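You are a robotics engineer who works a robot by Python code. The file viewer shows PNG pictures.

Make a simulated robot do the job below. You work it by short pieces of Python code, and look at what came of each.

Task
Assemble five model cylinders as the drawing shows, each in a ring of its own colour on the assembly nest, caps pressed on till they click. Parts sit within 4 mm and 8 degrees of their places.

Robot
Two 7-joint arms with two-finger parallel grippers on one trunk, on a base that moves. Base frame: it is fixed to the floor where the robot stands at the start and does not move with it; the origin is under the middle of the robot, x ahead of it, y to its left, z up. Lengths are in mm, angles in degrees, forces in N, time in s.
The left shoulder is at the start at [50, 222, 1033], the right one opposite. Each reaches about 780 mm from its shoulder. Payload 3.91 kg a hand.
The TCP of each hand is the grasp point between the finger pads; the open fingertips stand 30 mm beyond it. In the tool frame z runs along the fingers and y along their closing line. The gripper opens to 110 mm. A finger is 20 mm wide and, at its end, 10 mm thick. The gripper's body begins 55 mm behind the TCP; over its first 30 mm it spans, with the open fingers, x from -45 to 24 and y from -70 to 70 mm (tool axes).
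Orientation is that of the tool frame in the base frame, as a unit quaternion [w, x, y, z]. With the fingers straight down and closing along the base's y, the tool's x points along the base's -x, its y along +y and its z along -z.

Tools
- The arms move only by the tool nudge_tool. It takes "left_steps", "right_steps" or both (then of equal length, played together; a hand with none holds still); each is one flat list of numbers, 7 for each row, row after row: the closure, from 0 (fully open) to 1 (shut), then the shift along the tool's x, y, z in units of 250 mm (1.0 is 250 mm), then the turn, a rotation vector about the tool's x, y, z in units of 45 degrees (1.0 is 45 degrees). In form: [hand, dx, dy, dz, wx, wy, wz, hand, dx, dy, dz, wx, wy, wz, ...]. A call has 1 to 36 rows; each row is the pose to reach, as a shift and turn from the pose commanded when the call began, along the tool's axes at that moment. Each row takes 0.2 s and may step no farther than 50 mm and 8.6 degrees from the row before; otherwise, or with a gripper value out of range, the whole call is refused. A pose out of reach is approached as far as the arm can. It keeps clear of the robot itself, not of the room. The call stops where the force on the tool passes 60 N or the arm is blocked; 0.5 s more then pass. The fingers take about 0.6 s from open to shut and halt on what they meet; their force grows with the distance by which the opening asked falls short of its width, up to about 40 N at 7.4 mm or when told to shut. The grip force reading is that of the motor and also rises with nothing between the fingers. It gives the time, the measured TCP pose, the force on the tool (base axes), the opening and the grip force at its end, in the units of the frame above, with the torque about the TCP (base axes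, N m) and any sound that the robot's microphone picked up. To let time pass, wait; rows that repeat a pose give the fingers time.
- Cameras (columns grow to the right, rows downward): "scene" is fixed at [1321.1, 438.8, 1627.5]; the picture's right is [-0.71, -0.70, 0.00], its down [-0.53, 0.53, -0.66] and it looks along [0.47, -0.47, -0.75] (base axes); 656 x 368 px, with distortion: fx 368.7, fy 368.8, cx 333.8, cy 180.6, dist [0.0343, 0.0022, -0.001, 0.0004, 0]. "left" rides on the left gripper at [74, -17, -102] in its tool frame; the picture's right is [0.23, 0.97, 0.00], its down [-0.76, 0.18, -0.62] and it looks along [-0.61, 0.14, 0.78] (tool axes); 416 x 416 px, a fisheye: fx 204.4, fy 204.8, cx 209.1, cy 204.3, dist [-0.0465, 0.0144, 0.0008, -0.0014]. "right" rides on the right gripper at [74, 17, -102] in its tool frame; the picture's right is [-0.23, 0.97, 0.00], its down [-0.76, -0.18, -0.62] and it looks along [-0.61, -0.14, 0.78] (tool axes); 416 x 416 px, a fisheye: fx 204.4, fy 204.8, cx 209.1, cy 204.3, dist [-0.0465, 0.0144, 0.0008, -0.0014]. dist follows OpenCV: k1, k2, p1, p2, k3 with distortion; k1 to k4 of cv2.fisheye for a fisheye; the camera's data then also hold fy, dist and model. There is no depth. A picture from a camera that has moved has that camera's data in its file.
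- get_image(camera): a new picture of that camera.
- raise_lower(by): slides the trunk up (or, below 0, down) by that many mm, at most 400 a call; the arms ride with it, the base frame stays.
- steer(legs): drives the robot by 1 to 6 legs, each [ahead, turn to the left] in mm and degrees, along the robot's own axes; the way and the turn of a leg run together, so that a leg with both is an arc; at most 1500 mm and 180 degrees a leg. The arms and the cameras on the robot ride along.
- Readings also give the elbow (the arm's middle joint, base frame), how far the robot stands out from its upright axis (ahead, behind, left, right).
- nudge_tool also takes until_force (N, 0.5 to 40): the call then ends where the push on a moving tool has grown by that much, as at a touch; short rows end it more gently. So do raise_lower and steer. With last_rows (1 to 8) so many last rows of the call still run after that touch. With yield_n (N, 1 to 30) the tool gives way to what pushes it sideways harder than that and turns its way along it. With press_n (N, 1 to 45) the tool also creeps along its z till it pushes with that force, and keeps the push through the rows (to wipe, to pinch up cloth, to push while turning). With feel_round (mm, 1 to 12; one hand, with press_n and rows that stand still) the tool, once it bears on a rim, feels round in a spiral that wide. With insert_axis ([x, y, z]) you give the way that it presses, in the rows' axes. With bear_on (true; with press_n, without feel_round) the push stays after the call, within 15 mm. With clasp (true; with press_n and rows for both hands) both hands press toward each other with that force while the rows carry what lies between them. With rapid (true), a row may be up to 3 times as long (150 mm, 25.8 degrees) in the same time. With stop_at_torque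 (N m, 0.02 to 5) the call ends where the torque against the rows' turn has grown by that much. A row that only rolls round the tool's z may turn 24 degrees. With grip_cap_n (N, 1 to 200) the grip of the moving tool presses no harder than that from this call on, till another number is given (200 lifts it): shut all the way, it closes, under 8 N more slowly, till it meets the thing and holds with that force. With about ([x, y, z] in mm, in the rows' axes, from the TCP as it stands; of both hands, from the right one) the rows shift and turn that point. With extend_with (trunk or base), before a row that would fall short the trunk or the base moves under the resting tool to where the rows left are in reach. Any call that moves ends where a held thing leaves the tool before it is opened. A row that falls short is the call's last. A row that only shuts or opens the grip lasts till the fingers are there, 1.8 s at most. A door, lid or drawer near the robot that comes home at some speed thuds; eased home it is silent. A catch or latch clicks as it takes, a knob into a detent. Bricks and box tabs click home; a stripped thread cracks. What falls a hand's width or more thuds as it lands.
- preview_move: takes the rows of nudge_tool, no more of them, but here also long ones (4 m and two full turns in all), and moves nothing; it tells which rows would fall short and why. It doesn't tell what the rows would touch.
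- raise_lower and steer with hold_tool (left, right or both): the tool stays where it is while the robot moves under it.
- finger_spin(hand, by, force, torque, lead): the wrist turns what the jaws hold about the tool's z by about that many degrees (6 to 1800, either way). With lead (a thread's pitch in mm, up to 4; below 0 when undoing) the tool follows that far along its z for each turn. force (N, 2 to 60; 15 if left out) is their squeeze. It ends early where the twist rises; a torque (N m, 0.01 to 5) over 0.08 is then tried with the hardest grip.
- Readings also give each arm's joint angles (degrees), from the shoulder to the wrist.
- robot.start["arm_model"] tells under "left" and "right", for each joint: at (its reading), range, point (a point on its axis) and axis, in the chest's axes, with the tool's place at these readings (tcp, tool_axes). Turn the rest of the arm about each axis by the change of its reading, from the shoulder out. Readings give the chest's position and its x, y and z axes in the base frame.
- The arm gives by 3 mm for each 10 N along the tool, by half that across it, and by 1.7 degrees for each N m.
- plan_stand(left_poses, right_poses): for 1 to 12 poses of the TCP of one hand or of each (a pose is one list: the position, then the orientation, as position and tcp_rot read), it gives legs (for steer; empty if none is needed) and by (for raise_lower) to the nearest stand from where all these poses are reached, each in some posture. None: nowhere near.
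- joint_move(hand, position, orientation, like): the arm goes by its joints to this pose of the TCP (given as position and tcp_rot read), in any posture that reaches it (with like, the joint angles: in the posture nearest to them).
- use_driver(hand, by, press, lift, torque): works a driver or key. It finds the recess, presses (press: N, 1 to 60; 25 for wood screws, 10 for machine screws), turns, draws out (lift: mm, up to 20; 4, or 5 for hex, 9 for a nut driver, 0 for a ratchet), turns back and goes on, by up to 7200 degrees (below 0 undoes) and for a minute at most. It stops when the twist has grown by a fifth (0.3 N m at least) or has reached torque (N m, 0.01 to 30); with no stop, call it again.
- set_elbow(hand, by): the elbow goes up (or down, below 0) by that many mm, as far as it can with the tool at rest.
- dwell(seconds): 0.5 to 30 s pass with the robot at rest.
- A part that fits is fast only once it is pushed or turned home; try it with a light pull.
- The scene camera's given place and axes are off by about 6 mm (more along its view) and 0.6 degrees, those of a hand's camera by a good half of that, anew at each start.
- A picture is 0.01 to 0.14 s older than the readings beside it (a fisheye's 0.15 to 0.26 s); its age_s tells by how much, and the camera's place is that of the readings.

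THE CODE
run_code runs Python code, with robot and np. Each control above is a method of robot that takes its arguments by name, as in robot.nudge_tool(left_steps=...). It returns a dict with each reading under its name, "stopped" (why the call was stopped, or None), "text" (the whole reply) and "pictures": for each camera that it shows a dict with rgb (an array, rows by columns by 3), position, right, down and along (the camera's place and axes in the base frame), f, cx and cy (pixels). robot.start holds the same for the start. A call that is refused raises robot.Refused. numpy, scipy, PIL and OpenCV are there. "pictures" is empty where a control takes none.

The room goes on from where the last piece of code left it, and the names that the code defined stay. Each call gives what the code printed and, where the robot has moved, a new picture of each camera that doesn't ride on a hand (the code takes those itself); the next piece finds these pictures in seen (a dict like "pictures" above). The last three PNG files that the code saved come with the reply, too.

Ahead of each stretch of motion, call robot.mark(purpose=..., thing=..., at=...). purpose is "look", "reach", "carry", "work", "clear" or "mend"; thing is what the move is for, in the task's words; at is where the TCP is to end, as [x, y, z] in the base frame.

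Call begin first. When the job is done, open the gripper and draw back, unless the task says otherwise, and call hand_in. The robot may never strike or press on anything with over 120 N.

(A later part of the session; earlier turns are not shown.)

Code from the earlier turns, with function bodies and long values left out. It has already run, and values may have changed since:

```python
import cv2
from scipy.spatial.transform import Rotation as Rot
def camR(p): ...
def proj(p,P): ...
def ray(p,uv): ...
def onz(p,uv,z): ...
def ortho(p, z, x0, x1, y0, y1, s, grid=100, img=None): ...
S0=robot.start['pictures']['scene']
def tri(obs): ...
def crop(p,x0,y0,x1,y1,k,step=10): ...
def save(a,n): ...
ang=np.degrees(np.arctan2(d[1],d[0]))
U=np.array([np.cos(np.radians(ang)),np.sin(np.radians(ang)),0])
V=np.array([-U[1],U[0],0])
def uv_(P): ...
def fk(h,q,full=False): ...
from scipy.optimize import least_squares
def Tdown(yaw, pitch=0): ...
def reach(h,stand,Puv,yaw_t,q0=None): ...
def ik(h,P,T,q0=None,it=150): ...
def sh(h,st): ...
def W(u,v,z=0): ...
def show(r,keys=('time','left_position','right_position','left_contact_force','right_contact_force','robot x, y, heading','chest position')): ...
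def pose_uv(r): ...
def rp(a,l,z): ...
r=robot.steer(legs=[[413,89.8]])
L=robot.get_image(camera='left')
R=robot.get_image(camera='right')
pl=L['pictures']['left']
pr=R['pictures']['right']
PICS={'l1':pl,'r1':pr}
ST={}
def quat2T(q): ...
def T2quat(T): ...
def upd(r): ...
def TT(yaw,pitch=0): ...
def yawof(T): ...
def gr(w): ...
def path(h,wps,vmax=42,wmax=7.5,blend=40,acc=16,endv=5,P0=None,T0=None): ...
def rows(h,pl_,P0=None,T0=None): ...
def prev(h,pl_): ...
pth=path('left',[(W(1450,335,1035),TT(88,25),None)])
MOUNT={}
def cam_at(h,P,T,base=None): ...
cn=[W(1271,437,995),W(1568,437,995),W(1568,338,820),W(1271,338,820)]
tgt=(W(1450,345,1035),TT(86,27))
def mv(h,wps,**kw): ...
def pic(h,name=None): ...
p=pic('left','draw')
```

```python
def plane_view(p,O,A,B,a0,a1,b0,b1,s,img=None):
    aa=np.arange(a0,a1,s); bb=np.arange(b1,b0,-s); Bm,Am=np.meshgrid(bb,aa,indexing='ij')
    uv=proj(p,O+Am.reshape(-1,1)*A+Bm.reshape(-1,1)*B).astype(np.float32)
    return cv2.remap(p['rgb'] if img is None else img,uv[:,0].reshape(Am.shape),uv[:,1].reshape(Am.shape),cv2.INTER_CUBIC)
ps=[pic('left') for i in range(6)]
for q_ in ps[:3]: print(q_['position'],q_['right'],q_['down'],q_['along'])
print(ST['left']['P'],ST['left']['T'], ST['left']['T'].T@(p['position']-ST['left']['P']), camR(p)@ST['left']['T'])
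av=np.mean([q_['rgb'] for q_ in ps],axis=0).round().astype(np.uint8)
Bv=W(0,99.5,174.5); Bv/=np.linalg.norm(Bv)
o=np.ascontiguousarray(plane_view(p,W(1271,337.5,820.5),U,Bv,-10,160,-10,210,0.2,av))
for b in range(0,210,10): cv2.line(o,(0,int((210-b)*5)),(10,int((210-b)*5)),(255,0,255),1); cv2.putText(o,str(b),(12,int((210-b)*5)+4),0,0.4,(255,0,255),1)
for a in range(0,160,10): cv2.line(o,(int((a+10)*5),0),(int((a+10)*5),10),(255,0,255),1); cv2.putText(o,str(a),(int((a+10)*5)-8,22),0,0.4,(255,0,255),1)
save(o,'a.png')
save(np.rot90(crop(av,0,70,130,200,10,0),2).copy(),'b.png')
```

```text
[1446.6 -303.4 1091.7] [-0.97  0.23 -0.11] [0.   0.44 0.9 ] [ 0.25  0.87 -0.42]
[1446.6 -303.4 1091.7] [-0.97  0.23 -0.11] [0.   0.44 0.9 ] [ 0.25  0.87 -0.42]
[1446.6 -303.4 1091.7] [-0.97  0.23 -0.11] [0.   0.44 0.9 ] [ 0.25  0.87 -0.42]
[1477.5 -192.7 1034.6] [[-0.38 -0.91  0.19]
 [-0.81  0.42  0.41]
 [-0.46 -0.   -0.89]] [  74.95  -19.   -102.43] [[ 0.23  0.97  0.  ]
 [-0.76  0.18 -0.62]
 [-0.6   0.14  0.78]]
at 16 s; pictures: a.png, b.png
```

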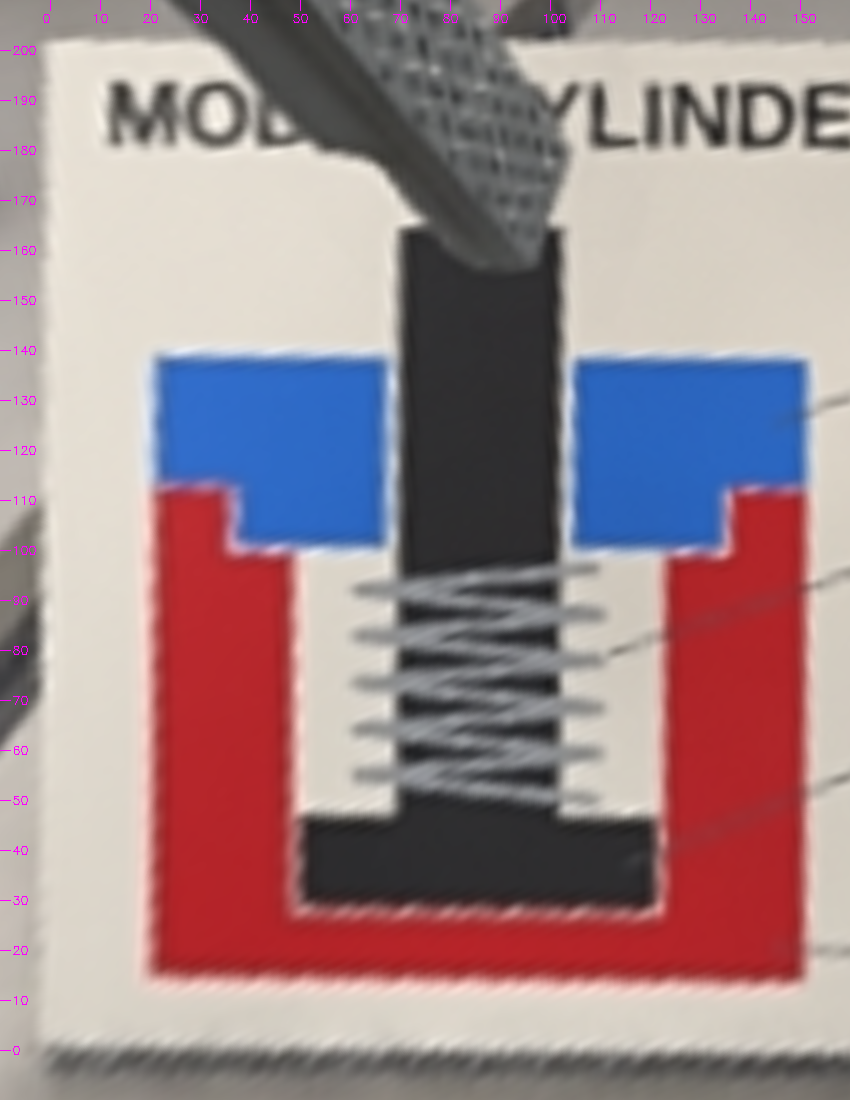

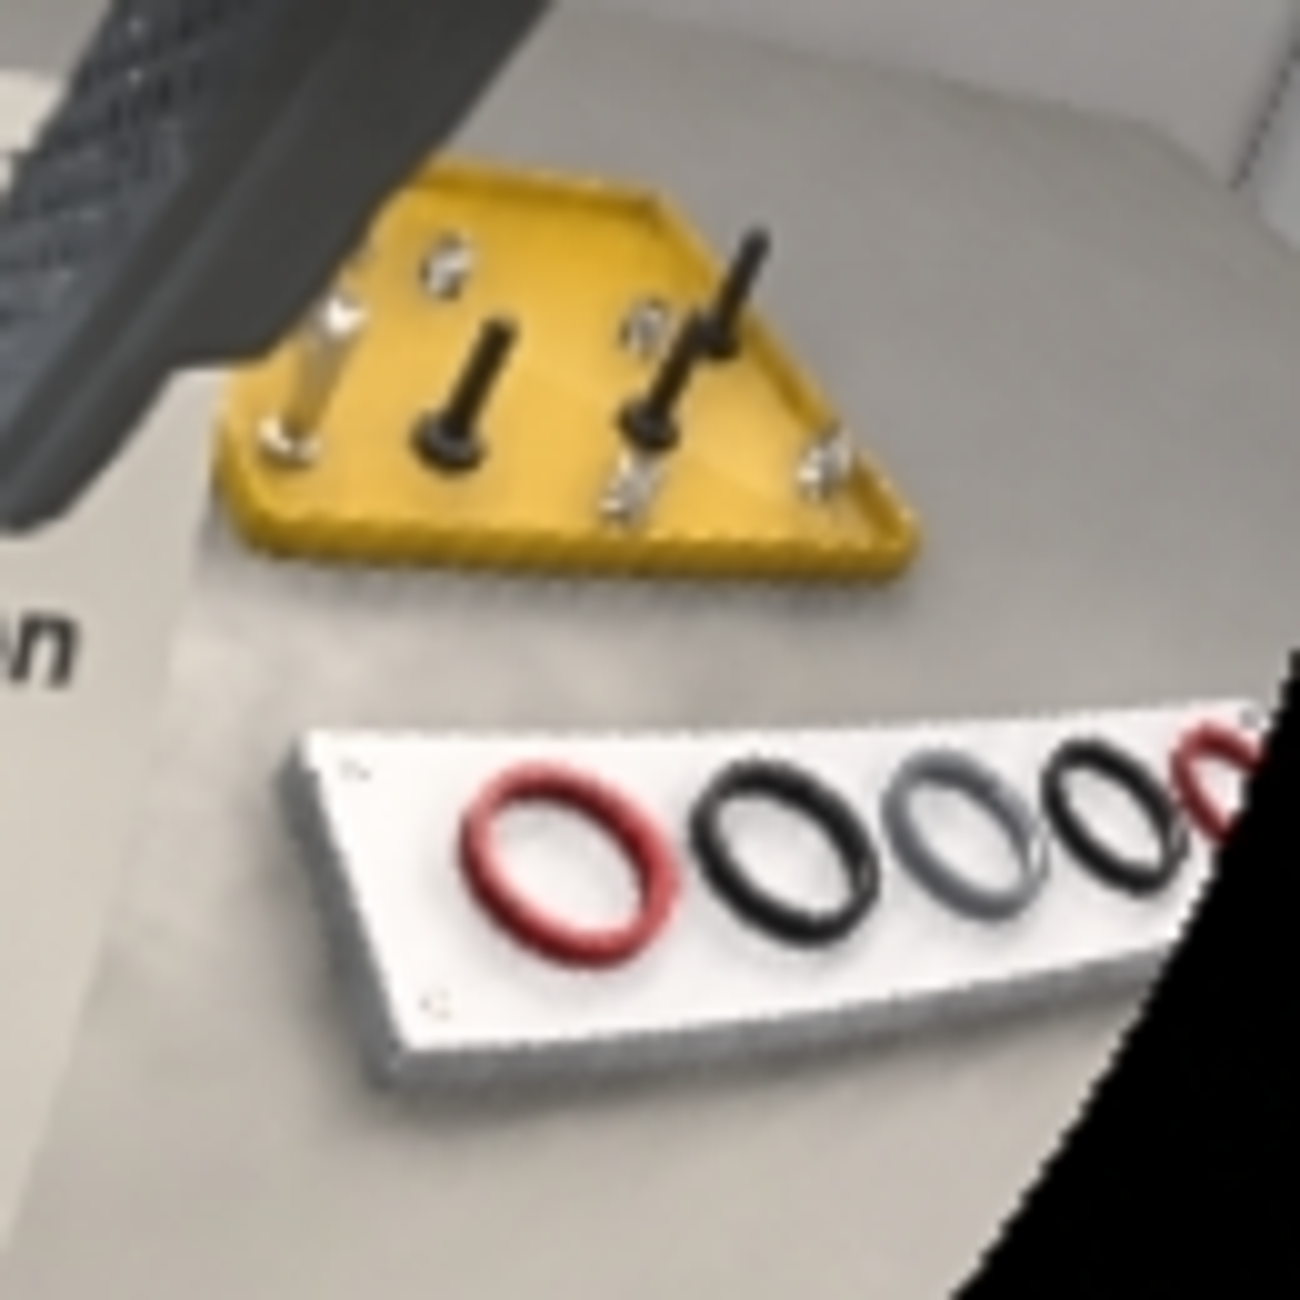

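```python
r=ST['r']; print(r['text']); print(uv_(np.array(r['left_elbow'])))
```

```text
time: 16.1
left_position: [1477.5, -192.7, 1034.6]
left_tcp_rot: [0.198, -0.522, 0.82, 0.125]
left_contact_force: [-0.5, -0.1, 0.3]
left_torque: [-0.01, 0.0, 0.04]
left_grip_width: 110.0
left_finger_force: 0.0
left_joint angles: [106.2, 76.8, -73.9, 110.3, -88.1, 94.8, -151.3]
left_elbow: [1234.5, -418.6, 1061.1]
right_position: [1924.4, -487.7, 1101.1]
right_tcp_rot: [0.001, -0.574, 0.819, 0.0]
right_contact_force: [-0.9, 0.1, -0.8]
right_torque: [0.03, -0.02, -0.01]
right_grip_width: 109.8
right_finger_force: 0.0
right_joint angles: [120.9, 42.9, -71.8, 111.0, -51.3, 115.1, -99.1]
right_elbow: [2138.2, -628.4, 1160.1]
left joints allow a turn about the tool's z of: [20.0, -320.0]
trunk travel left (down, up): [-275.0, 207.0]
robot x, y, heading: [1667.2, -719.6, 70.0]
stands out: [455.0, 293.0, 571.0, 477.0]
chest position: [1669.5, -717.8, 1032.9]
chest axes: [[0.3401, 0.9404, 0.0], [-0.9404, 0.3401, 0.0], [0.0, 0.0, 1.0]]
[[1302.7   47.9 1061.1]]
at 16 s; pictures: none, as the robot has not moved
```

```python
robot.mark(purpose='reach',thing='barrels in the green tray',at=W(1450,605,1135).round().tolist())
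r=upd(robot.raise_lower(by=100)); show(r)
r=upd(robot.steer(legs=[[258,-0.8]])); print(r['text']); print(pose_uv(r), uv_(ST['left']['P']),uv_(ST['right']['P']))
def picav(h,name=None,n=4):
    ps=[pic(h) for i in range(n)]; p=ps[-1]; p['rgb']=np.mean([q_['rgb'] for q_ in ps],axis=0).round().astype(np.uint8)
    if name: PICS[name]=p
    return p
a=picav('left','l2'); b=picav('right','r2')
save(np.rot90(crop(a,0,0,416,300,4,0),2).copy(),'a.png'); save(np.rot90(crop(b,0,0,416,300,4,0),2).copy(),'b.png')
```

```text
stopped: None
{'time': 17.9, 'left_position': [1476.8, -193.7, 1133.4], 'right_position': [1924.1, -488.7, 1200.2], 'left_contact_force': [0.2, 0.5, 0.0], 'right_contact_force': [1.7, 0.3, -0.8], 'robot x, y, heading': [1667.2, -719.6, 70.0], 'chest position': [1671.2, -717.6, 1130.5]}
time: 19.6
left_position: [1575.5, 55.4, 1133.3]
left_tcp_rot: [0.197, -0.517, 0.824, 0.122]
left_contact_force: [0.1, 0.8, 0.6]
left_torque: [-0.03, 0.03, -0.01]
left_grip_width: 110.0
left_finger_force: 0.1
left_joint angles: [109.9, 76.7, -77.6, 110.0, -87.5, 94.4, -151.2]
left_elbow: [1331.0, -170.6, 1163.3]
right_position: [2018.4, -247.3, 1199.3]
right_tcp_rot: [-0.002, -0.568, 0.823, -0.001]
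right_contact_force: [0.8, 0.6, -0.2]
right_torque: [-0.03, 0.03, -0.01]
right_grip_width: 109.8
right_finger_force: 0.0
right_joint angles: [121.3, 42.7, -71.9, 110.5, -51.1, 115.3, -99.3]
right_elbow: [2229.3, -390.9, 1256.9]
trunk travel left (down, up): [-372.0, 110.0]
robot x, y, heading: [1761.1, -475.7, 69.6]
stands out: [456.0, 293.0, 570.0, 476.0]
chest position: [1760.0, -472.6, 1130.1]
chest axes: [[0.3533, 0.9355, -0.002], [-0.9355, 0.3533, 0.0], [0.0007, 0.0019, 1.0]]
[1815.13  181.84   90.44] [[1452.8  612.2 1133.3]] [[1974.4  486.8 1199.3]]
at 20 s; pictures: scene, a.png, b.png
```

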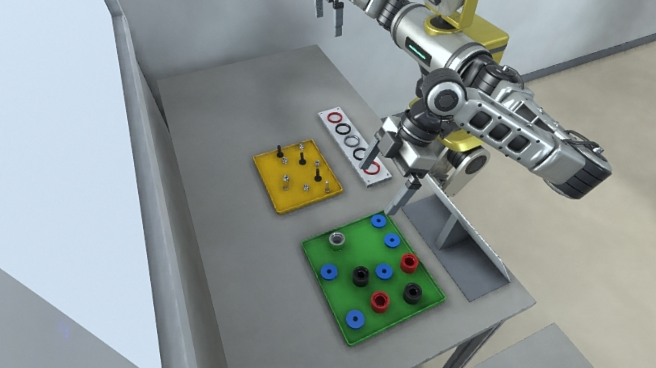

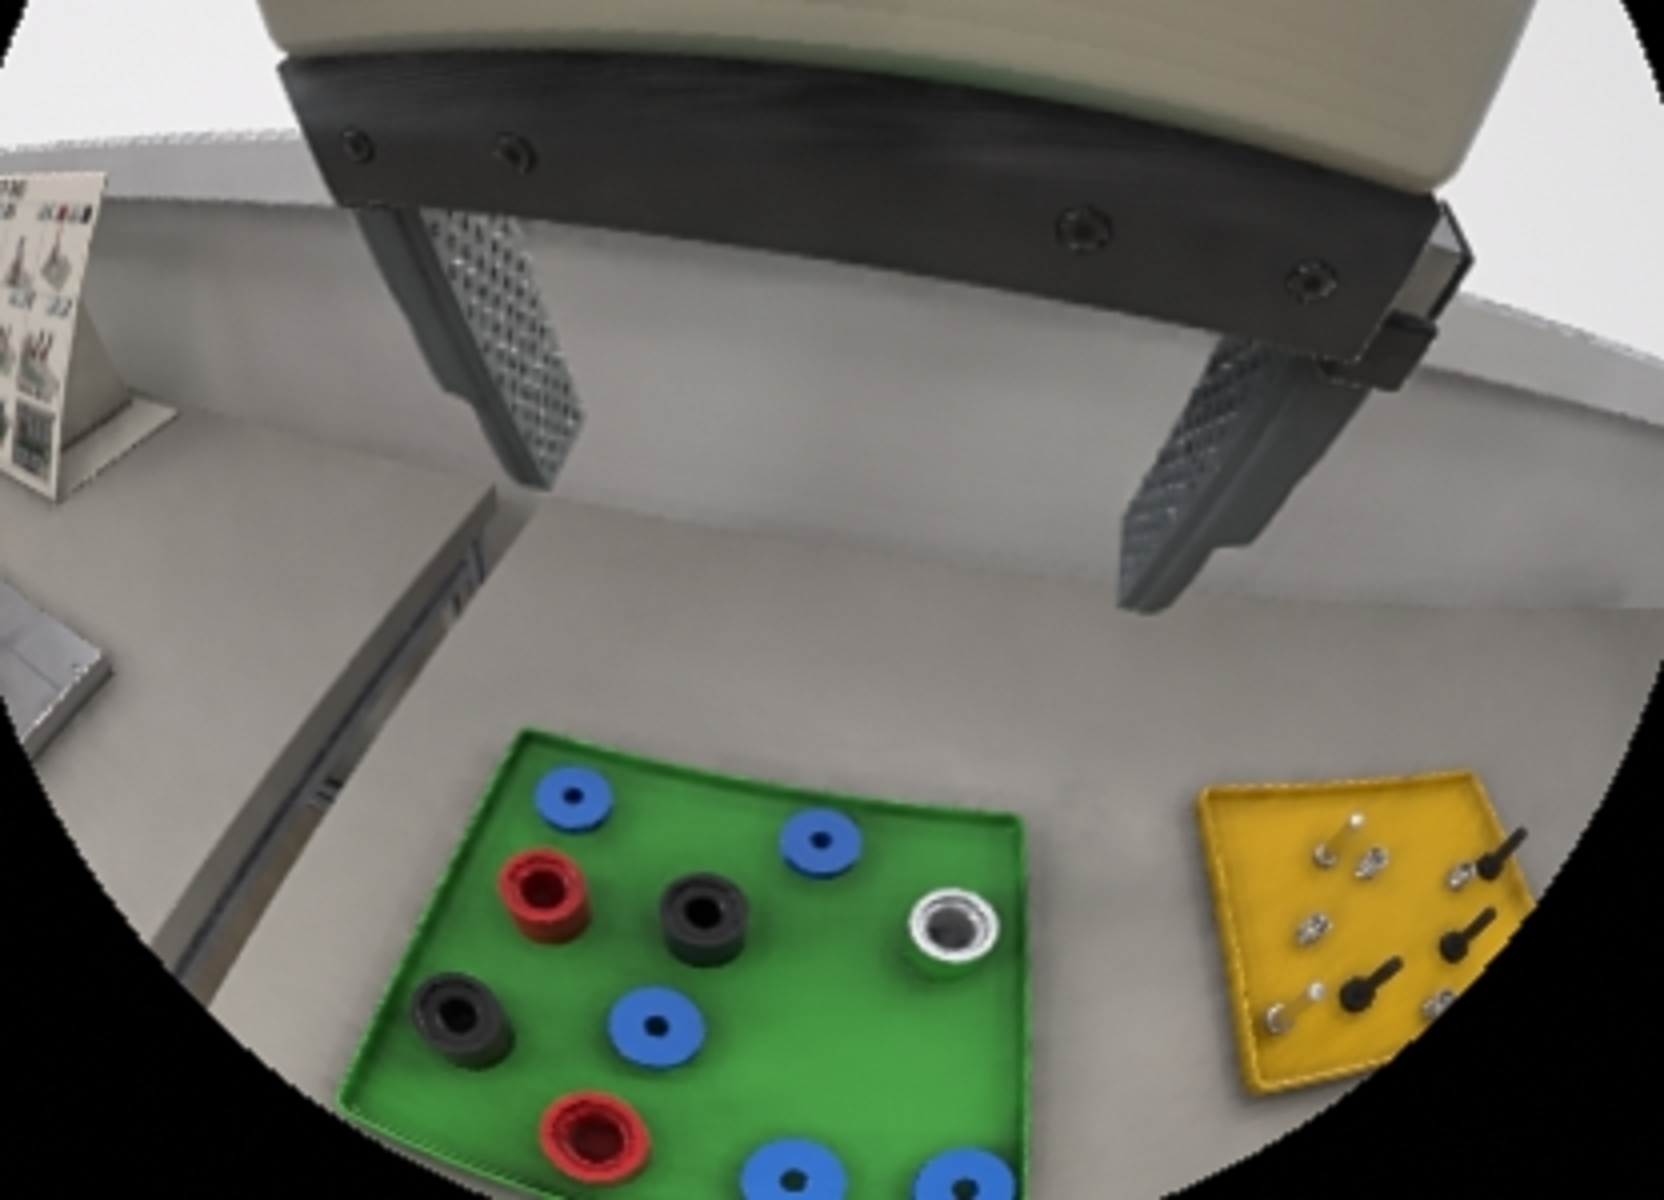

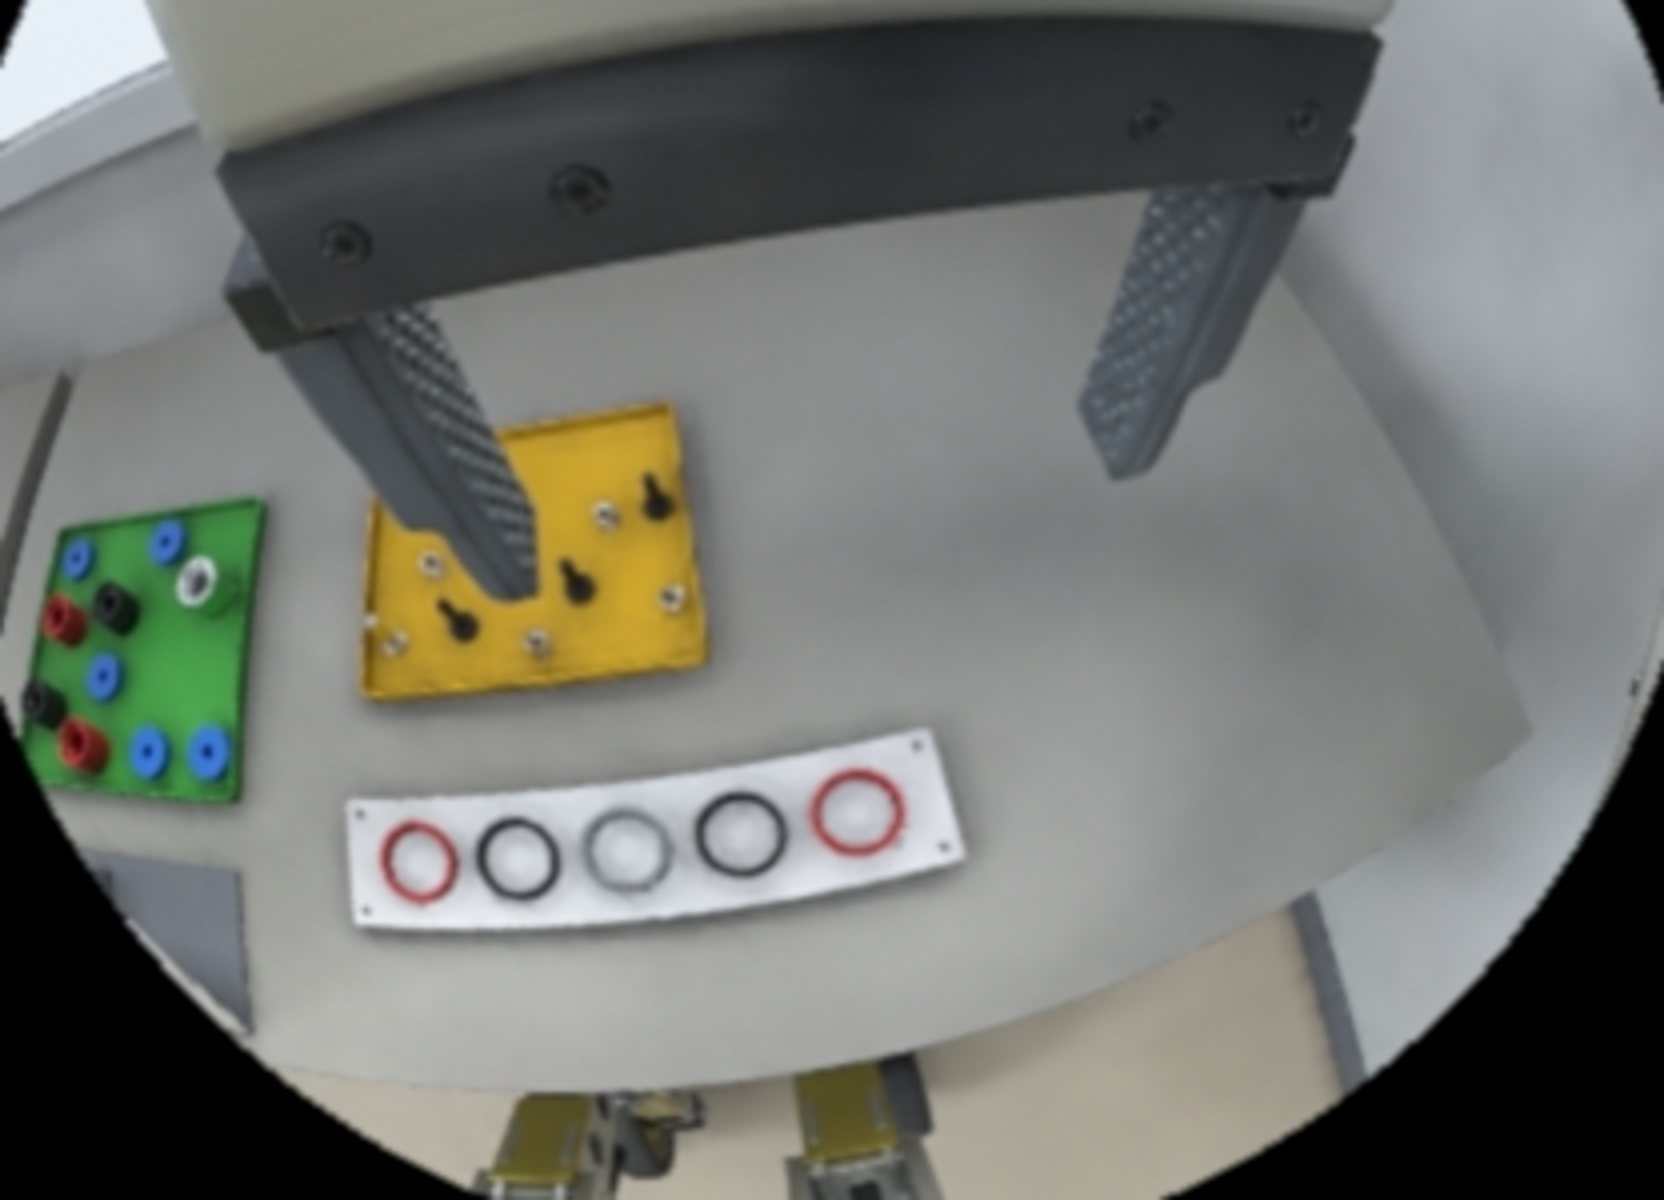

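```python
def R180(x,y,k=4,Wd=416,H=300): return (Wd-(x+0.5)/k-0.5+0.0, H-(y+0.5)/k-0.5+0.0)
l2,r2=PICS['l2'],PICS['r2']
man={'cap4':[(S0,(355,318.5)),(l2,R180(573,796)),(r2,R180(78,558))],
'cap3':[(S0,(328.7,271)),(l2,R180(821,840)),(r2,R180(167,541))],
'cap2':[(S0,(383.8,270.6)),(l2,R180(657,1026)),(r2,R180(104,677))],
'cap1':[(S0,(391.5,239.7)),(l2,R180(794,1181)),(r2,R180(147,751))],
'cap0':[(S0,(378.3,220)),(l2,R180(965,1188)),(r2,R180(208,751))],
'silver':[(S0,(336.5,238.2)),(l2,R180(954,926)),(r2,R180(197,581))],
'blackB':[(S0,(360.3,273)),(l2,R180(703,909))],
'redB':[(S0,(379.6,299)),(l2,R180(540,885))],
'blackF':[(S0,(412.3,290)),(l2,R180(454,1010))],
'redF':[(S0,(409,260)),(l2,R180(594,1135))],
'p3top':[(S0,(326.6,180.8)),(l2,R180(1317,992)),(r2,R180(371,621))],
'p2top':[(S0,(317.2,168.8)),(l2,R180(1398,962)),(r2,R180(445,605))],
'p1top':[(S0,(301.3,152.2)),(l2,R180(1492,912)),(r2,R180(568,565))],
'p0top':[(S0,(278.5,145)),(l2,R180(1523,833)),(r2,R180(651,480))],
}
for k,o in man.items():
    X,e=tri(o); print(k,uv_(X)[0],e)
NOM={'left':(np.array([74,-17,-102.]),None),'right':(np.array([74,17,-102.]),None)}
for h in NOM:
    Rs=[camR(p)@p['T'] for p in PICS.values() if p.get('hand')==h]+[camR(robot.start['pictures'][h])@quat2T(robot.start[h+'_tcp_rot'])]
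    Rm=Rot.from_matrix(np.array(Rs)).mean().as_matrix(); NOM[h]=(NOM[h][0],Rm); print(h,[np.degrees(Rot.from_matrix(x@Rm.T).as_rotvec()).round(2) for x in Rs]); print(np.array2string(Rm,precision=4))
MOUNT=dict(NOM)
outs=[]
for h,p in (('left',l2),('right',r2)):
    c=cam_at(h,np.zeros(3),np.eye(3))
    for sy in (-1,1):
        pts_=[(10,55*sy,30),(-10,55*sy,30),(10,65*sy,30),(10,55*sy,0),(-10,55*sy,0),(10,55*sy,-30),(-10,55*sy,-30)]
        uv=proj(c,pts_); x0,y0=int(uv[0][0])-35,int(uv[0][1])-15
        o=crop(p,x0,y0,x0+70,y0+80,6,10)
        for a in uv: cv2.circle(o,(int((a[0]-x0+.5)*6),int((a[1]-y0+.5)*6)),2,(255,0,0),-1)
        outs.append(o)
save(np.hstack(outs),'a.png')
```

```text
cap4 [1342.7  719.1  835.6] [[-4.0, -0.2], [-0.2, 0.3], [1.0, -2.1]]
cap3 [1469.4  724.6  834.2] [[-3.5, -0.4], [-0.0, 0.2], [1.0, -2.2]]
cap2 [1414.4  605.   835.5] [[-2.8, -0.0], [0.1, 0.4], [0.8, -1.8]]
cap1 [1480.2  543.8  836.1] [[-2.0, -0.2], [0.3, 1.1], [0.6, -1.9]]
cap0 [1547.1  545.1  835.7] [[-2.2, -0.1], [0.2, 0.7], [0.7, -2.0]]
silver [1533.5  673.2  851.9] [[-2.8, -0.5], [0.2, 0.6], [0.8, -2.2]]
blackB [1421.8  659.3  855.9] [[-0.8, -0.5], [1.1, -0.4]]
redB [1349.5  649.7  856. ] [[-1.0, -0.4], [1.1, -0.4]]
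blackF [1336.7  574.6  858. ] [[-0.8, -0.2], [0.9, -0.3]]
redF [1404.1  540.3  855.6] [[-0.9, -0.2], [1.1, -0.5]]
p3top [1708.7  621.6  862.5] [[-2.1, -0.6], [0.3, 0.5], [0.8, -2.4]]
p2top [1763.2  627.6  862.2] [[-2.2, -0.8], [0.5, -0.2], [0.9, -2.1]]
p1top [1847.1  643.7  861.2] [[-2.0, -0.9], [0.3, -0.4], [1.0, -2.0]]
p0top [1906.1  694.7  861. ] [[-1.9, -1.1], [0.3, -0.4], [1.0, -1.9]]
left [array([-0.07,  0.02, -0.01]), array([-0.01, -0.02, -0.05]), array([0.08, 0.  , 0.07])]
[[ 0.2274  0.9738  0.001 ]
 [-0.7624  0.1787 -0.6219]
 [-0.6058  0.1406  0.7831]]
right [array([ 0.03, -0.01, -0.03]), array([-0.03,  0.01,  0.03])]
[[-0.2268  0.9739  0.0003]
 [-0.761  -0.177  -0.6241]
 [-0.6078 -0.1418  0.7813]]
at 20 s; pictures: a.png
```

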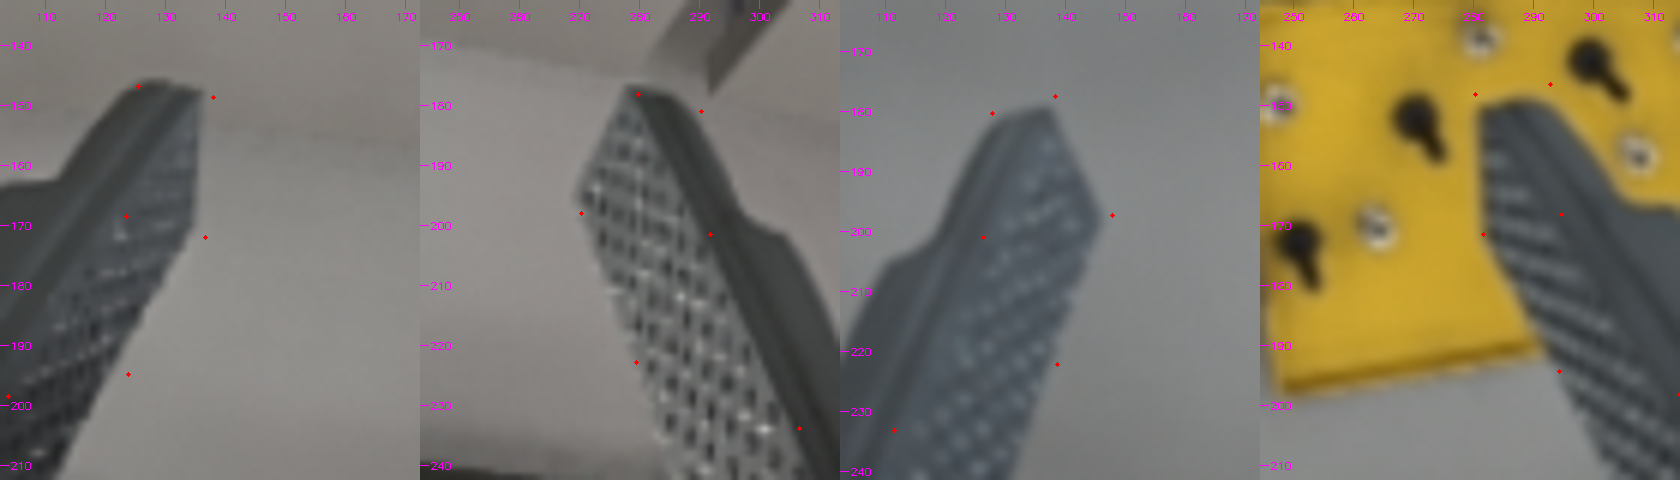

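```python
def resample(pth,n,h):
    if len(pth)==n: return pth
    A=[(ST[h]['P'],ST[h]['T'],ST[h]['g'])]+pth; o=[]
    for s in np.linspace(0,len(pth),n+1)[1:]:
        i=min(int(s),len(pth)-1); f=s-i; a,b=A[i],A[i+1]
        o.append((a[0]+(b[0]-a[0])*f,Rot.from_rotvec(f*Rot.from_matrix(b[1]@a[1].T).as_rotvec()).as_matrix()@a[1],a[2]+(b[2]-a[2])*f))
    return o
def rep(h,r,pth):
    ST[h]['g']=pth[-1][2]; ST[h]['cmd']=pth[-1]
    print(h,'rows',len(pth),'stopped',r['stopped'],'at',uv_(ST[h]['P'])[0],'err',uv_(ST[h]['P']-pth[-1][0])[0],'aerr',np.degrees(Rot.from_matrix(ST[h]['T']@pth[-1][1].T).as_rotvec()).round(1),'F',uv_(np.array(r[h+'_contact_force']))[0],'w',r[h+'_grip_width'],'gf',r[h+'_finger_force'],'t',r['time'],'elbow',uv_(np.array(r[h+'_elbow']))[0].round())
def extra(r):
    e=[l for l in r['text'].split('\n') if not l.startswith(('time','left_','right_','trunk travel','robot x','stands out','chest','left joints allow','right joints allow'))]
    if e: print(e)
def play(pl_=None,pr_=None,**kw):
    a={}
    if pl_ and pr_:
        n=max(len(pl_),len(pr_)); pl_=resample(pl_,n,'left'); pr_=resample(pr_,n,'right')
    if pl_: a['left_steps']=rows('left',pl_)
    if pr_: a['right_steps']=rows('right',pr_)
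    if kw.pop('preview',False): print(robot.preview_move(**a)['text']); return
    r=upd(robot.nudge_tool(**a,**kw))
    if pl_: rep('left',r,pl_)
    if pr_: rep('right',r,pr_)
    extra(r); return r
A=path('left',[(W(1530,670,897),TT(100),58)])
B=path('right',[(W(1915,715,1050),TT(95),40)])
play(A,B,preview=True)
robot.mark(purpose='reach',thing='silver barrel',at=W(1530,670,863).round().tolist())
play(A,B)
a=picav('left','l3'); b=picav('right','r3')
save(np.rot90(crop(a,0,0,416,300,4,0),2).copy(),'a.png'); save(np.rot90(crop(b,0,0,416,300,4,0),2).copy(),'b.png')
```

```text
every row is in reach
left rows 10 stopped None at [1529.9  666.8  897.6] err [-0.1 -3.2  0.6] aerr [ 0. -0. -0.] F [-0.6  0.6  0.6] w 57.6 gf 0.0 t 22.2 elbow [1370.  428. 1121.]
right rows 10 stopped None at [1913.4  712.6 1051.9] err [-1.6 -2.4  1.9] aerr [ 0.  -0.3  0.1] F [-0.4  0.2 -0.2] w 39.9 gf 0.0 t 22.2 elbow [2114.  510. 1206.]
at 22 s; pictures: scene, a.png, b.png
```

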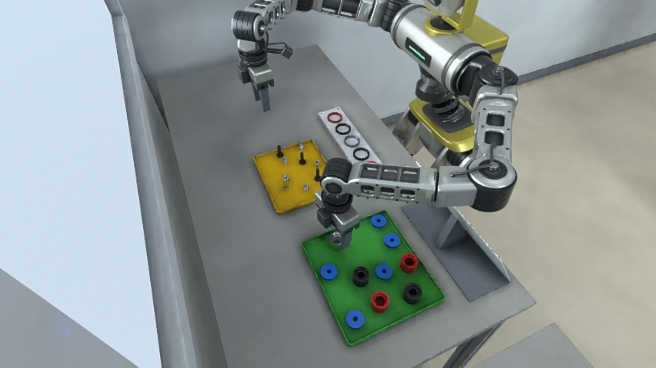

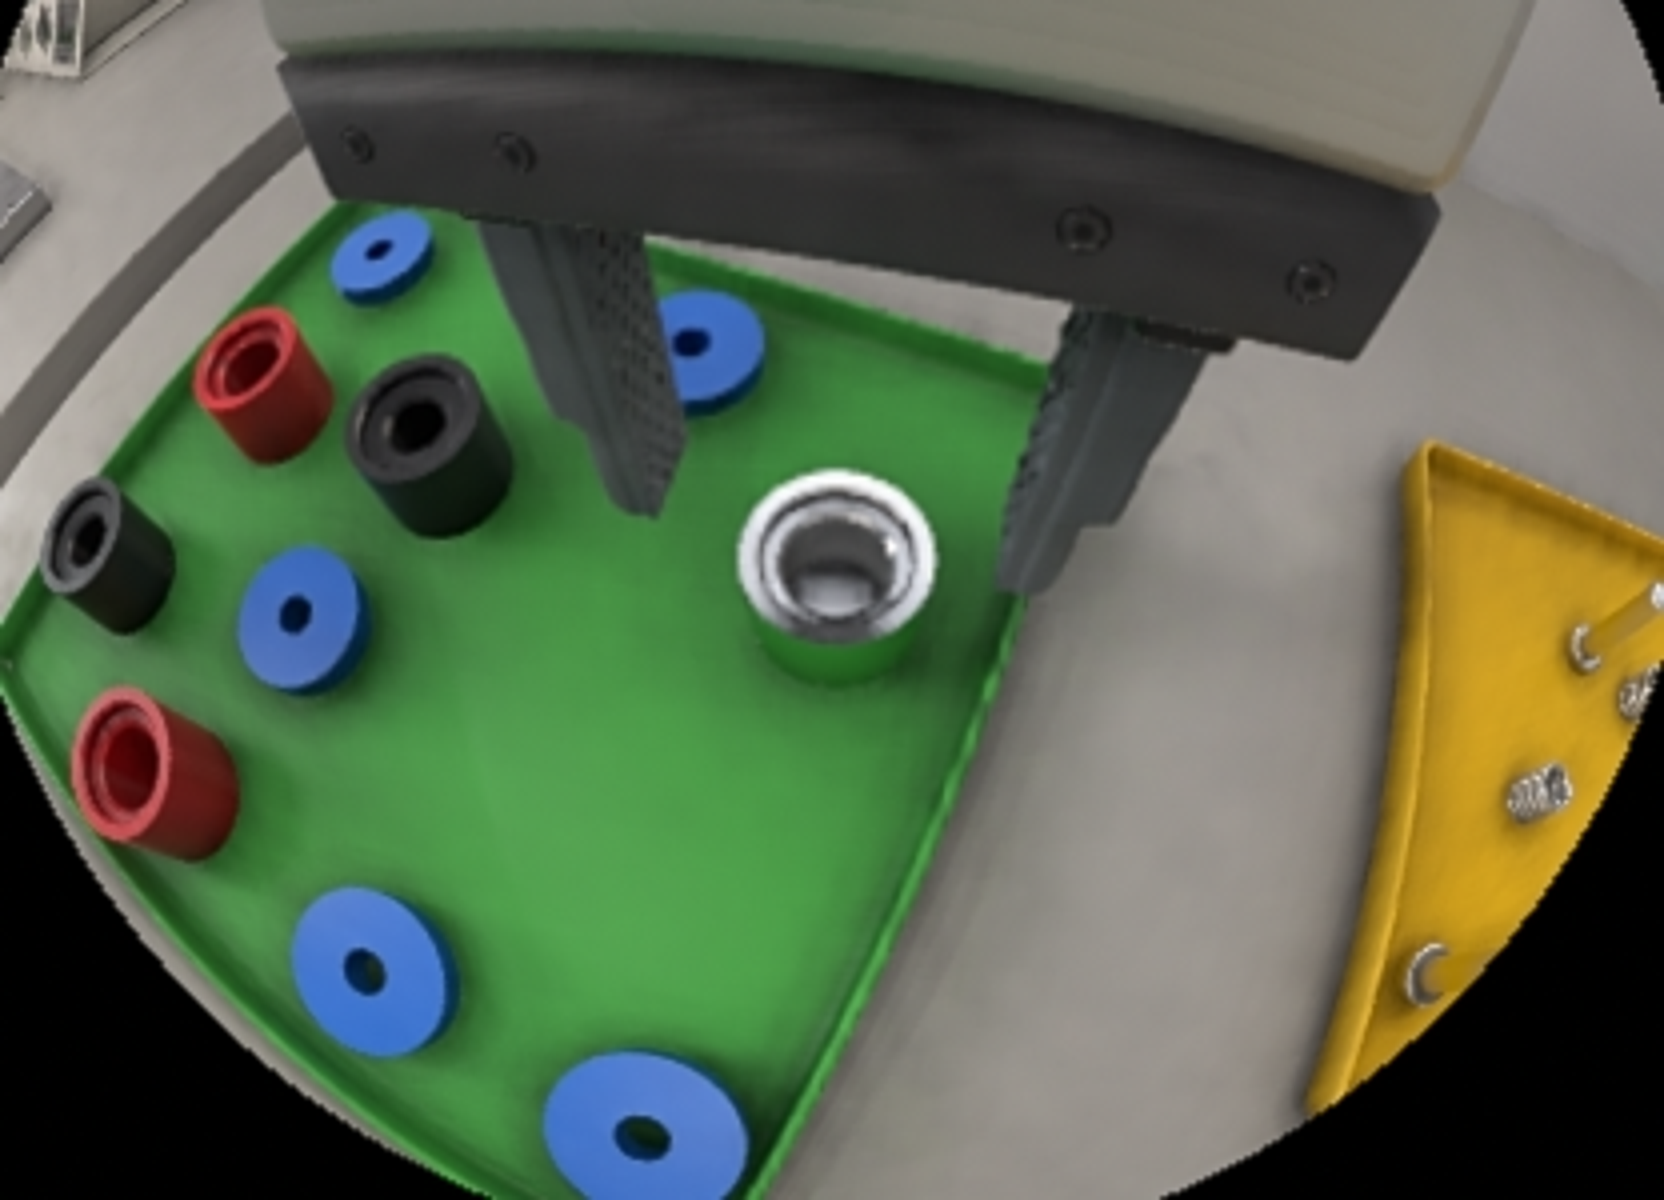

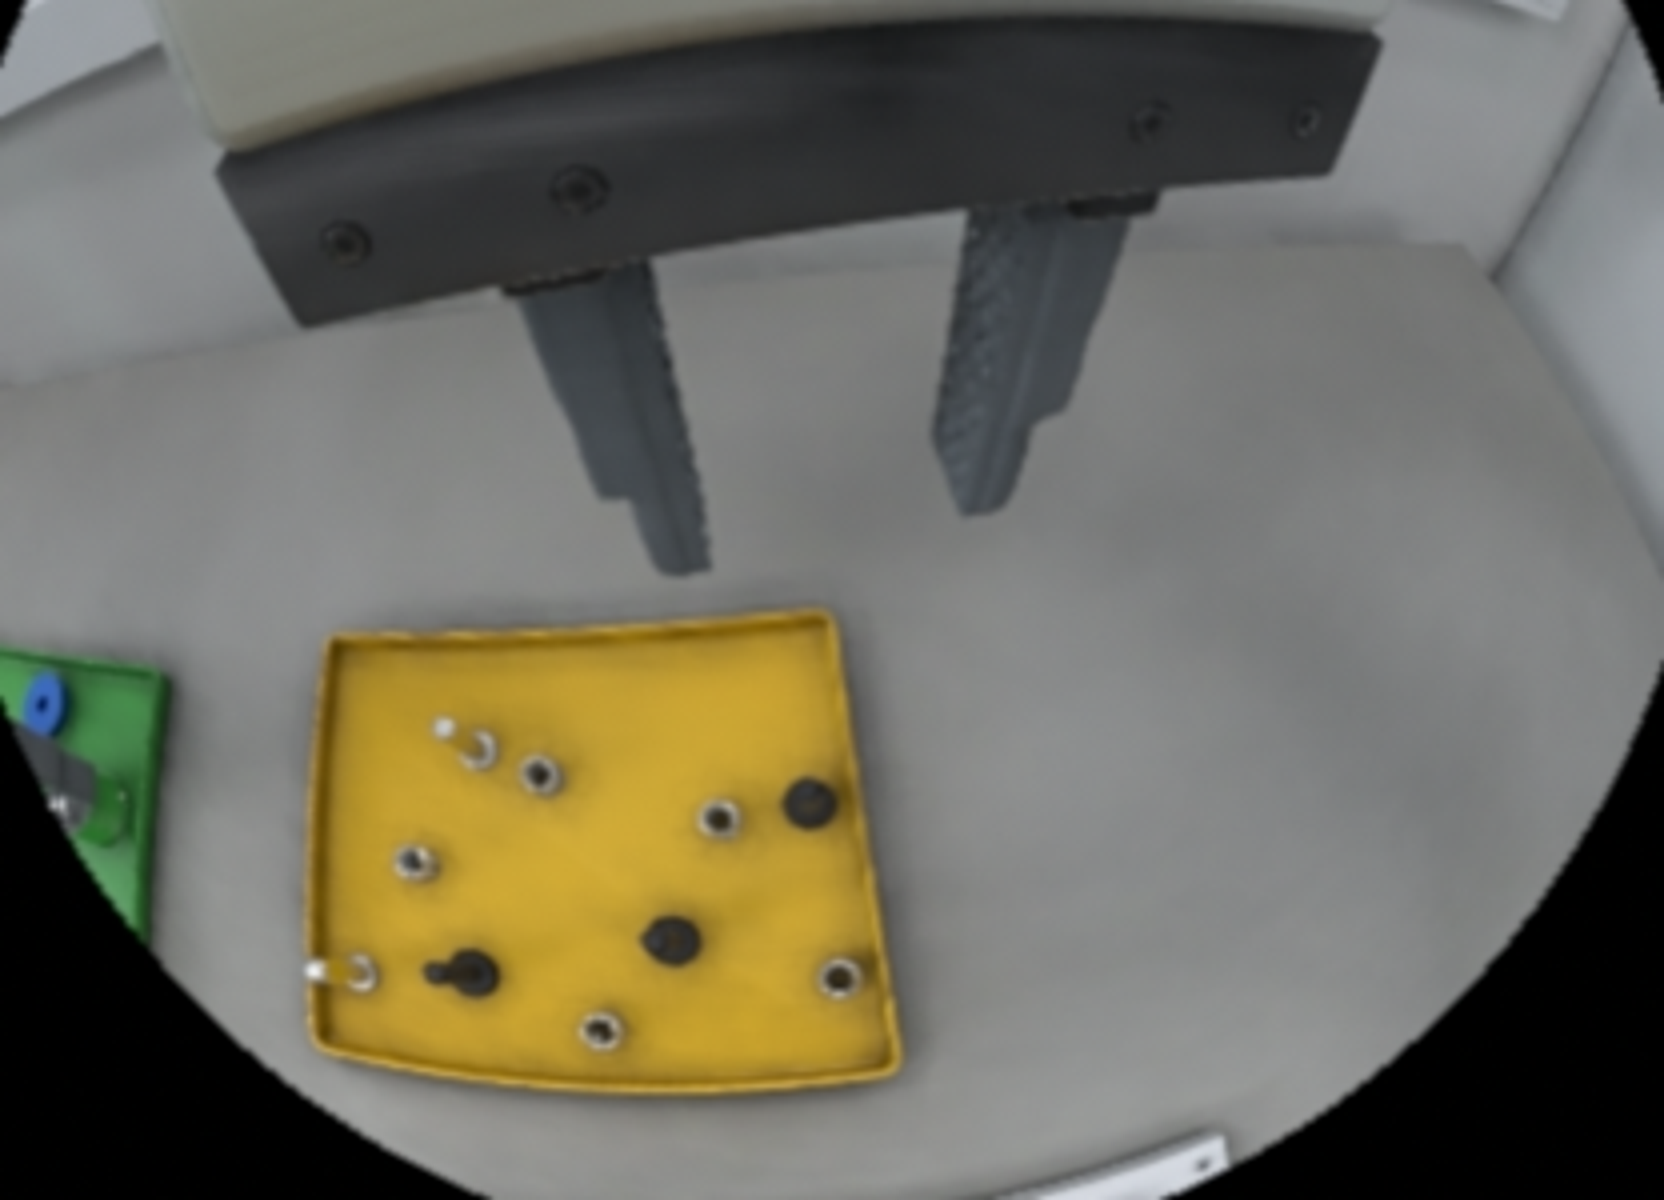

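```python
from scipy.ndimage import map_coordinates, gaussian_filter1d
for k,p in PICS.items():
    if 'P' in p: print(k,p['T'].T@(p['position']-p['P'])-NOM[p['hand']][0], np.degrees(Rot.from_matrix(camR(p)@p['T']@NOM[p['hand']][1].T).as_rotvec()),p['age_s'])
def picav(h,name=None,n=4):
    pic(h); ps=[pic(h) for i in range(n)]; p=ps[-1]; p['rgb']=np.mean([q_['rgb'] for q_ in ps],axis=0).round().astype(np.uint8)
    if name: PICS[name]=p
    return p
n3=picav('left'); print(np.abs(n3['rgb'].astype(int)-PICS['l3']['rgb']).mean(), n3['position']-PICS['l3']['position']); PICS['l3']=n3
PICS['r3']=picav('right')
def circ(C,r,th,ax=None):
    e1,e2=(U,V) if ax is None else ax
    return np.array(C)+r*(np.outer(np.cos(th),e1)+np.outer(np.sin(th),e2))
def edges(p,C,r,w=2.5,N=72,arc=None,sign=0,minc=6,chan=None):
    """subpixel edge points near a level circle; arc=(centre,half) deg, 0 = side away from the camera"""
    d=np.array(C)-p['position']; a0=np.arctan2(d@V,d@U)
    rel=np.linspace(-180,180,N,endpoint=False)
    if arc is not None:
        arcs=arc if isinstance(arc,list) else [arc]
        rel=rel[np.any([np.abs((rel-a+180)%360-180)<=b for a,b in arcs],axis=0)]
    th=a0+np.radians(rel); q=proj(p,circ(C,r,th)); t=proj(p,circ(C,r,th+0.01))-q; t/=np.linalg.norm(t,axis=1,keepdims=True)+1e-12
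    n=np.c_[t[:,1],-t[:,0]]; n*=np.sign(np.sum(n*(proj(p,circ(C,r+0.5,th))-q),1))[:,None]
    s=np.arange(-w-1,w+1.01,0.2); img=p['rgb'].astype(float)
    pts_=q[:,None,:]+s[None,:,None]*n[:,None,:]
    if '_sp' not in p:
        from scipy.ndimage import spline_filter
        p['_sp']=[spline_filter(img[...,c],3) for c in range(3)]
    prof=np.stack([np.mean([map_coordinates(p['_sp'][c],[(pts_[...,1]+k*t[:,None,1]),(pts_[...,0]+k*t[:,None,0])],order=3,prefilter=False,mode='nearest') for k in(-0.7,0,0.7)],axis=0) for c in range(3)],-1)
    g=gaussian_filter1d(prof,2.0,axis=1,order=1)/0.2
    if chan is not None: m=g@np.array(chan,float)
    elif sign: m=sign*g.sum(-1)/np.sqrt(3)
    else: m=np.linalg.norm(g,axis=-1)
    out=[]
    for i in range(len(q)):
        if np.hypot(*(q[i]-[208,208]))>232 and p['model']=='fisheye' or q[i].min()<3 or q[i][0]>img.shape[1]-4 or q[i][1]>img.shape[0]-4: continue
        mi=m[i]; pk=[j for j in range(5,len(s)-5) if mi[j]>=mi[j-1] and mi[j]>mi[j+1] and mi[j]>minc]
        if not pk: continue
        j=max(pk,key=lambda j: mi[j]*np.exp(-0.5*(s[j]/(w*0.8))**2))
        dd=0.5*(mi[j-1]-mi[j+1])/(mi[j-1]-2*mi[j]+mi[j+1]); out.append(q[i]+(s[j]+0.2*dd)*n[i])
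    return np.array(out).reshape(-1,2)
def cres(p,E,C,r):
    X=onz(p,E,C[2]); d=X-C; th=np.arctan2(d@V,d@U); q=proj(p,circ(C,r,th)); t=proj(p,circ(C,r,th+0.01))-q; t/=np.linalg.norm(t,axis=1,keepdims=True)+1e-12
    return (E-q)[:,0]*t[:,1]-(E-q)[:,1]*t[:,0]
def fitc(p,C,r,free='xyr',ws=(4,2.5,1.5),**kw):
    C=np.array(C,float)
    for w in ws:
        E=edges(p,C,r,w=w,**kw)
        if len(E)<6: return C,r,E,9
        def un(x):
            c=C.copy(); c[:2]+=x[:2]; rr=r
            if 'r' in free: rr=r+x[2]
            if 'z' in free: c[2]+=x[-1]
            return c,rr
        s=least_squares(lambda x:cres(p,E,*un(x)),np.zeros(len(free)),loss='cauchy',f_scale=0.3); C,r=un(s.x)
    e=cres(p,E,C,r); ok=np.abs(e)<0.6
    return C,r,E[ok],float(np.sqrt(np.mean(e[ok]**2))) if ok.any() else 9
def overlay(p,items,box,k=8,rot=True):
    x0,y0,x1,y1=[int(v) for v in box]; o=crop(p,x0,y0,x1,y1,k,0)
    for it in items:
        if isinstance(it,tuple):
            uv=proj(p,circ(it[0],it[1],np.linspace(0,2*np.pi,48,endpoint=False))); col=(255,255,0)
        else: uv=it; col=(255,0,255)
        for a in uv: cv2.circle(o,(int(round((a[0]-x0+.5)*k-.5)),int(round((a[1]-y0+.5)*k-.5))),1,col,-1)
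    return np.rot90(o,2).copy() if rot else o
def around(p,C,hw): c=proj(p,C)[0]; return (int(c[0])-hw,int(c[1])-hw,int(c[0])+hw,int(c[1])+hw)
l3=PICS['l3']
man3={'cap4':(378,250),'cap3':(691,343),'cap2':(295,614),'cap1':(365,971),'cap0':(642,1138),'silver':(837,556),'blackB':(412,416),'redB':(243,359),'blackF':(80,538),'redF':(120,763)}
X0={}
for k,a in man3.items():
    X,e=tri([(l3,R180(*a)),man[k][1]]); X0[k]=X; print(k,uv_(X)[0],e)
```

```text
draw [ 0.95 -2.   -0.43] [-0.07  0.02 -0.01] 0.183
l2 [ 1.55 -0.78 -0.3 ] [-0.01 -0.02 -0.05] 0.18
r2 [-0.49  0.27 -0.06] [ 0.03 -0.01 -0.03] 0.252
l3 [ 1.24 -1.63  0.8 ] [ 0.2   0.1  -0.04] 0.196
r3 [-1.86 -2.09  1.2 ] [-0.01 -0.   -0.09] 0.234
6.181596323348126 [0. 0. 0.]
cap4 [1342.2  715.   833.2] [[-1.1, 2.6], [0.5, -1.7]]
cap3 [1469.   722.1  830.5] [[-1.5, 3.0], [0.5, -1.7]]
cap2 [1416.3  600.2  835.8] [[-0.4, 3.9], [-0.4, -2.1]]
cap1 [1483.   539.1  838. ] [[1.0, 3.5], [-1.2, -1.4]]
cap0 [1548.   541.4  843.4] [[1.9, 2.8], [-1.4, -0.7]]
silver [1534.3  668.5  850.6] [[-1.1, 4.3], [0.0, -1.8]]
blackB [1423.4  658.8  850.6] [[-1.1, 3.8], [0.2, -2.0]]
redB [1350.6  648.9  851.1] [[-1.0, 3.3], [0.2, -2.1]]
blackF [1338.   572.2  851.8] [[-0.6, 4.4], [-0.3, -2.9]]
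redF [1407.5  538.4  853.6] [[0.1, 4.3], [-1.0, -2.3]]
at 22 s; pictures: none, as the robot has not moved
```

```python
ps=[pic('left') for i in range(4)]
g0=cv2.cvtColor(l3['rgb'],cv2.COLOR_RGB2GRAY).astype(np.float32)[10:170,100:330]
for q_ in ps:
    g1=cv2.cvtColor(q_['rgb'],cv2.COLOR_RGB2GRAY).astype(np.float32)[10:170,100:330]
    print(q_['age_s'],q_['rgb'].mean(),np.round(cv2.phaseCorrelate(g0,g1)[0],2),q_['position'])
def mycam(p,m=None):
    c=cam_at(p['hand'],p['P'],p['T'],base=p); return c
items=[]; c3=mycam(l3)
for k,a in man3.items():
    z=(831.5 if k.startswith('cap') else 850)
    C=onz(c3,R180(*a),z)[0]
    C1,r1,E,e=fitc(c3,C,20,'xyr'); C2,r2_,E2,e2=fitc(c3,C1,20,'xyz')
    print(k,uv_(C1)[0],round(r1,2),len(E),round(e,2),'|',uv_(C2)[0],round(e2,2)); items+=[E]
    if k.startswith('cap'):
        C3,r3_,E3,e3=fitc(c3,C1,5.5,'xyr',ws=(2,1.5)); print('     hole',uv_(C3)[0],round(r3_,2),len(E3),round(e3,2)); items+=[E3]
save(overlay(c3,items,(150,0,416,260),6),'a.png')
```

```text
0.196 77.98127388436883 [ 0.01 -0.01] [1671.1    1.6  998.8]
0.196 82.33162097818047 [0.01 0.01] [1671.1    1.6  998.8]
0.196 79.26413415310651 [0.   0.01] [1671.1    1.6  998.8]
0.196 81.05751317492603 [ 0.01 -0.01] [1671.1    1.6  998.8]
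cap4 [1339.9  712.2  831.5] 20.14 67 0.17 | [1341.4  711.4  832.7] 0.17
     hole [1340.1  711.9  831.5] 5.01 72 0.06
cap3 [1468.   717.6  831.5] 20.08 55 0.17 | [1468.3  717.2  832.1] 0.17
     hole [1467.9  717.5  831.5] 5.11 72 0.1
cap2 [1412.7  596.6  831.5] 20.08 72 0.08 | [1413.3  596.6  832.2] 0.08
     hole [1412.7  596.7  831.5] 5.32 72 0.1
cap1 [1479.9  534.   831.5] 20.11 72 0.1 | [1480.4  534.3  832.4] 0.1
     hole [1480.   534.   831.5] 5.47 72 0.05
cap0 [1547.6  535.5  831.5] 20.15 51 0.09 | [1547.7  536.   832.8] 0.09
     hole [1547.6  535.5  831.5] 5.52 72 0.09
silver [1532.7  665.9  850. ] 20.06 72 0.16 | [1532.8  665.7  850.5] 0.16
blackB [1421.5  655.3  850. ] 19.89 69 0.14 | [1420.8  655.7  849.2] 0.14
redB [1348.  646.  850.] 20.19 69 0.16 | [1350.1  645.5  851.4] 0.16
blackF [1334.5  568.   850. ] 19.9 70 0.15 | [1333.4  567.9  849.2] 0.15
redF [1402.9  533.2  850. ] 20.08 72 0.15 | [1403.5  533.4  850.6] 0.14
at 22 s; pictures: a.png
```

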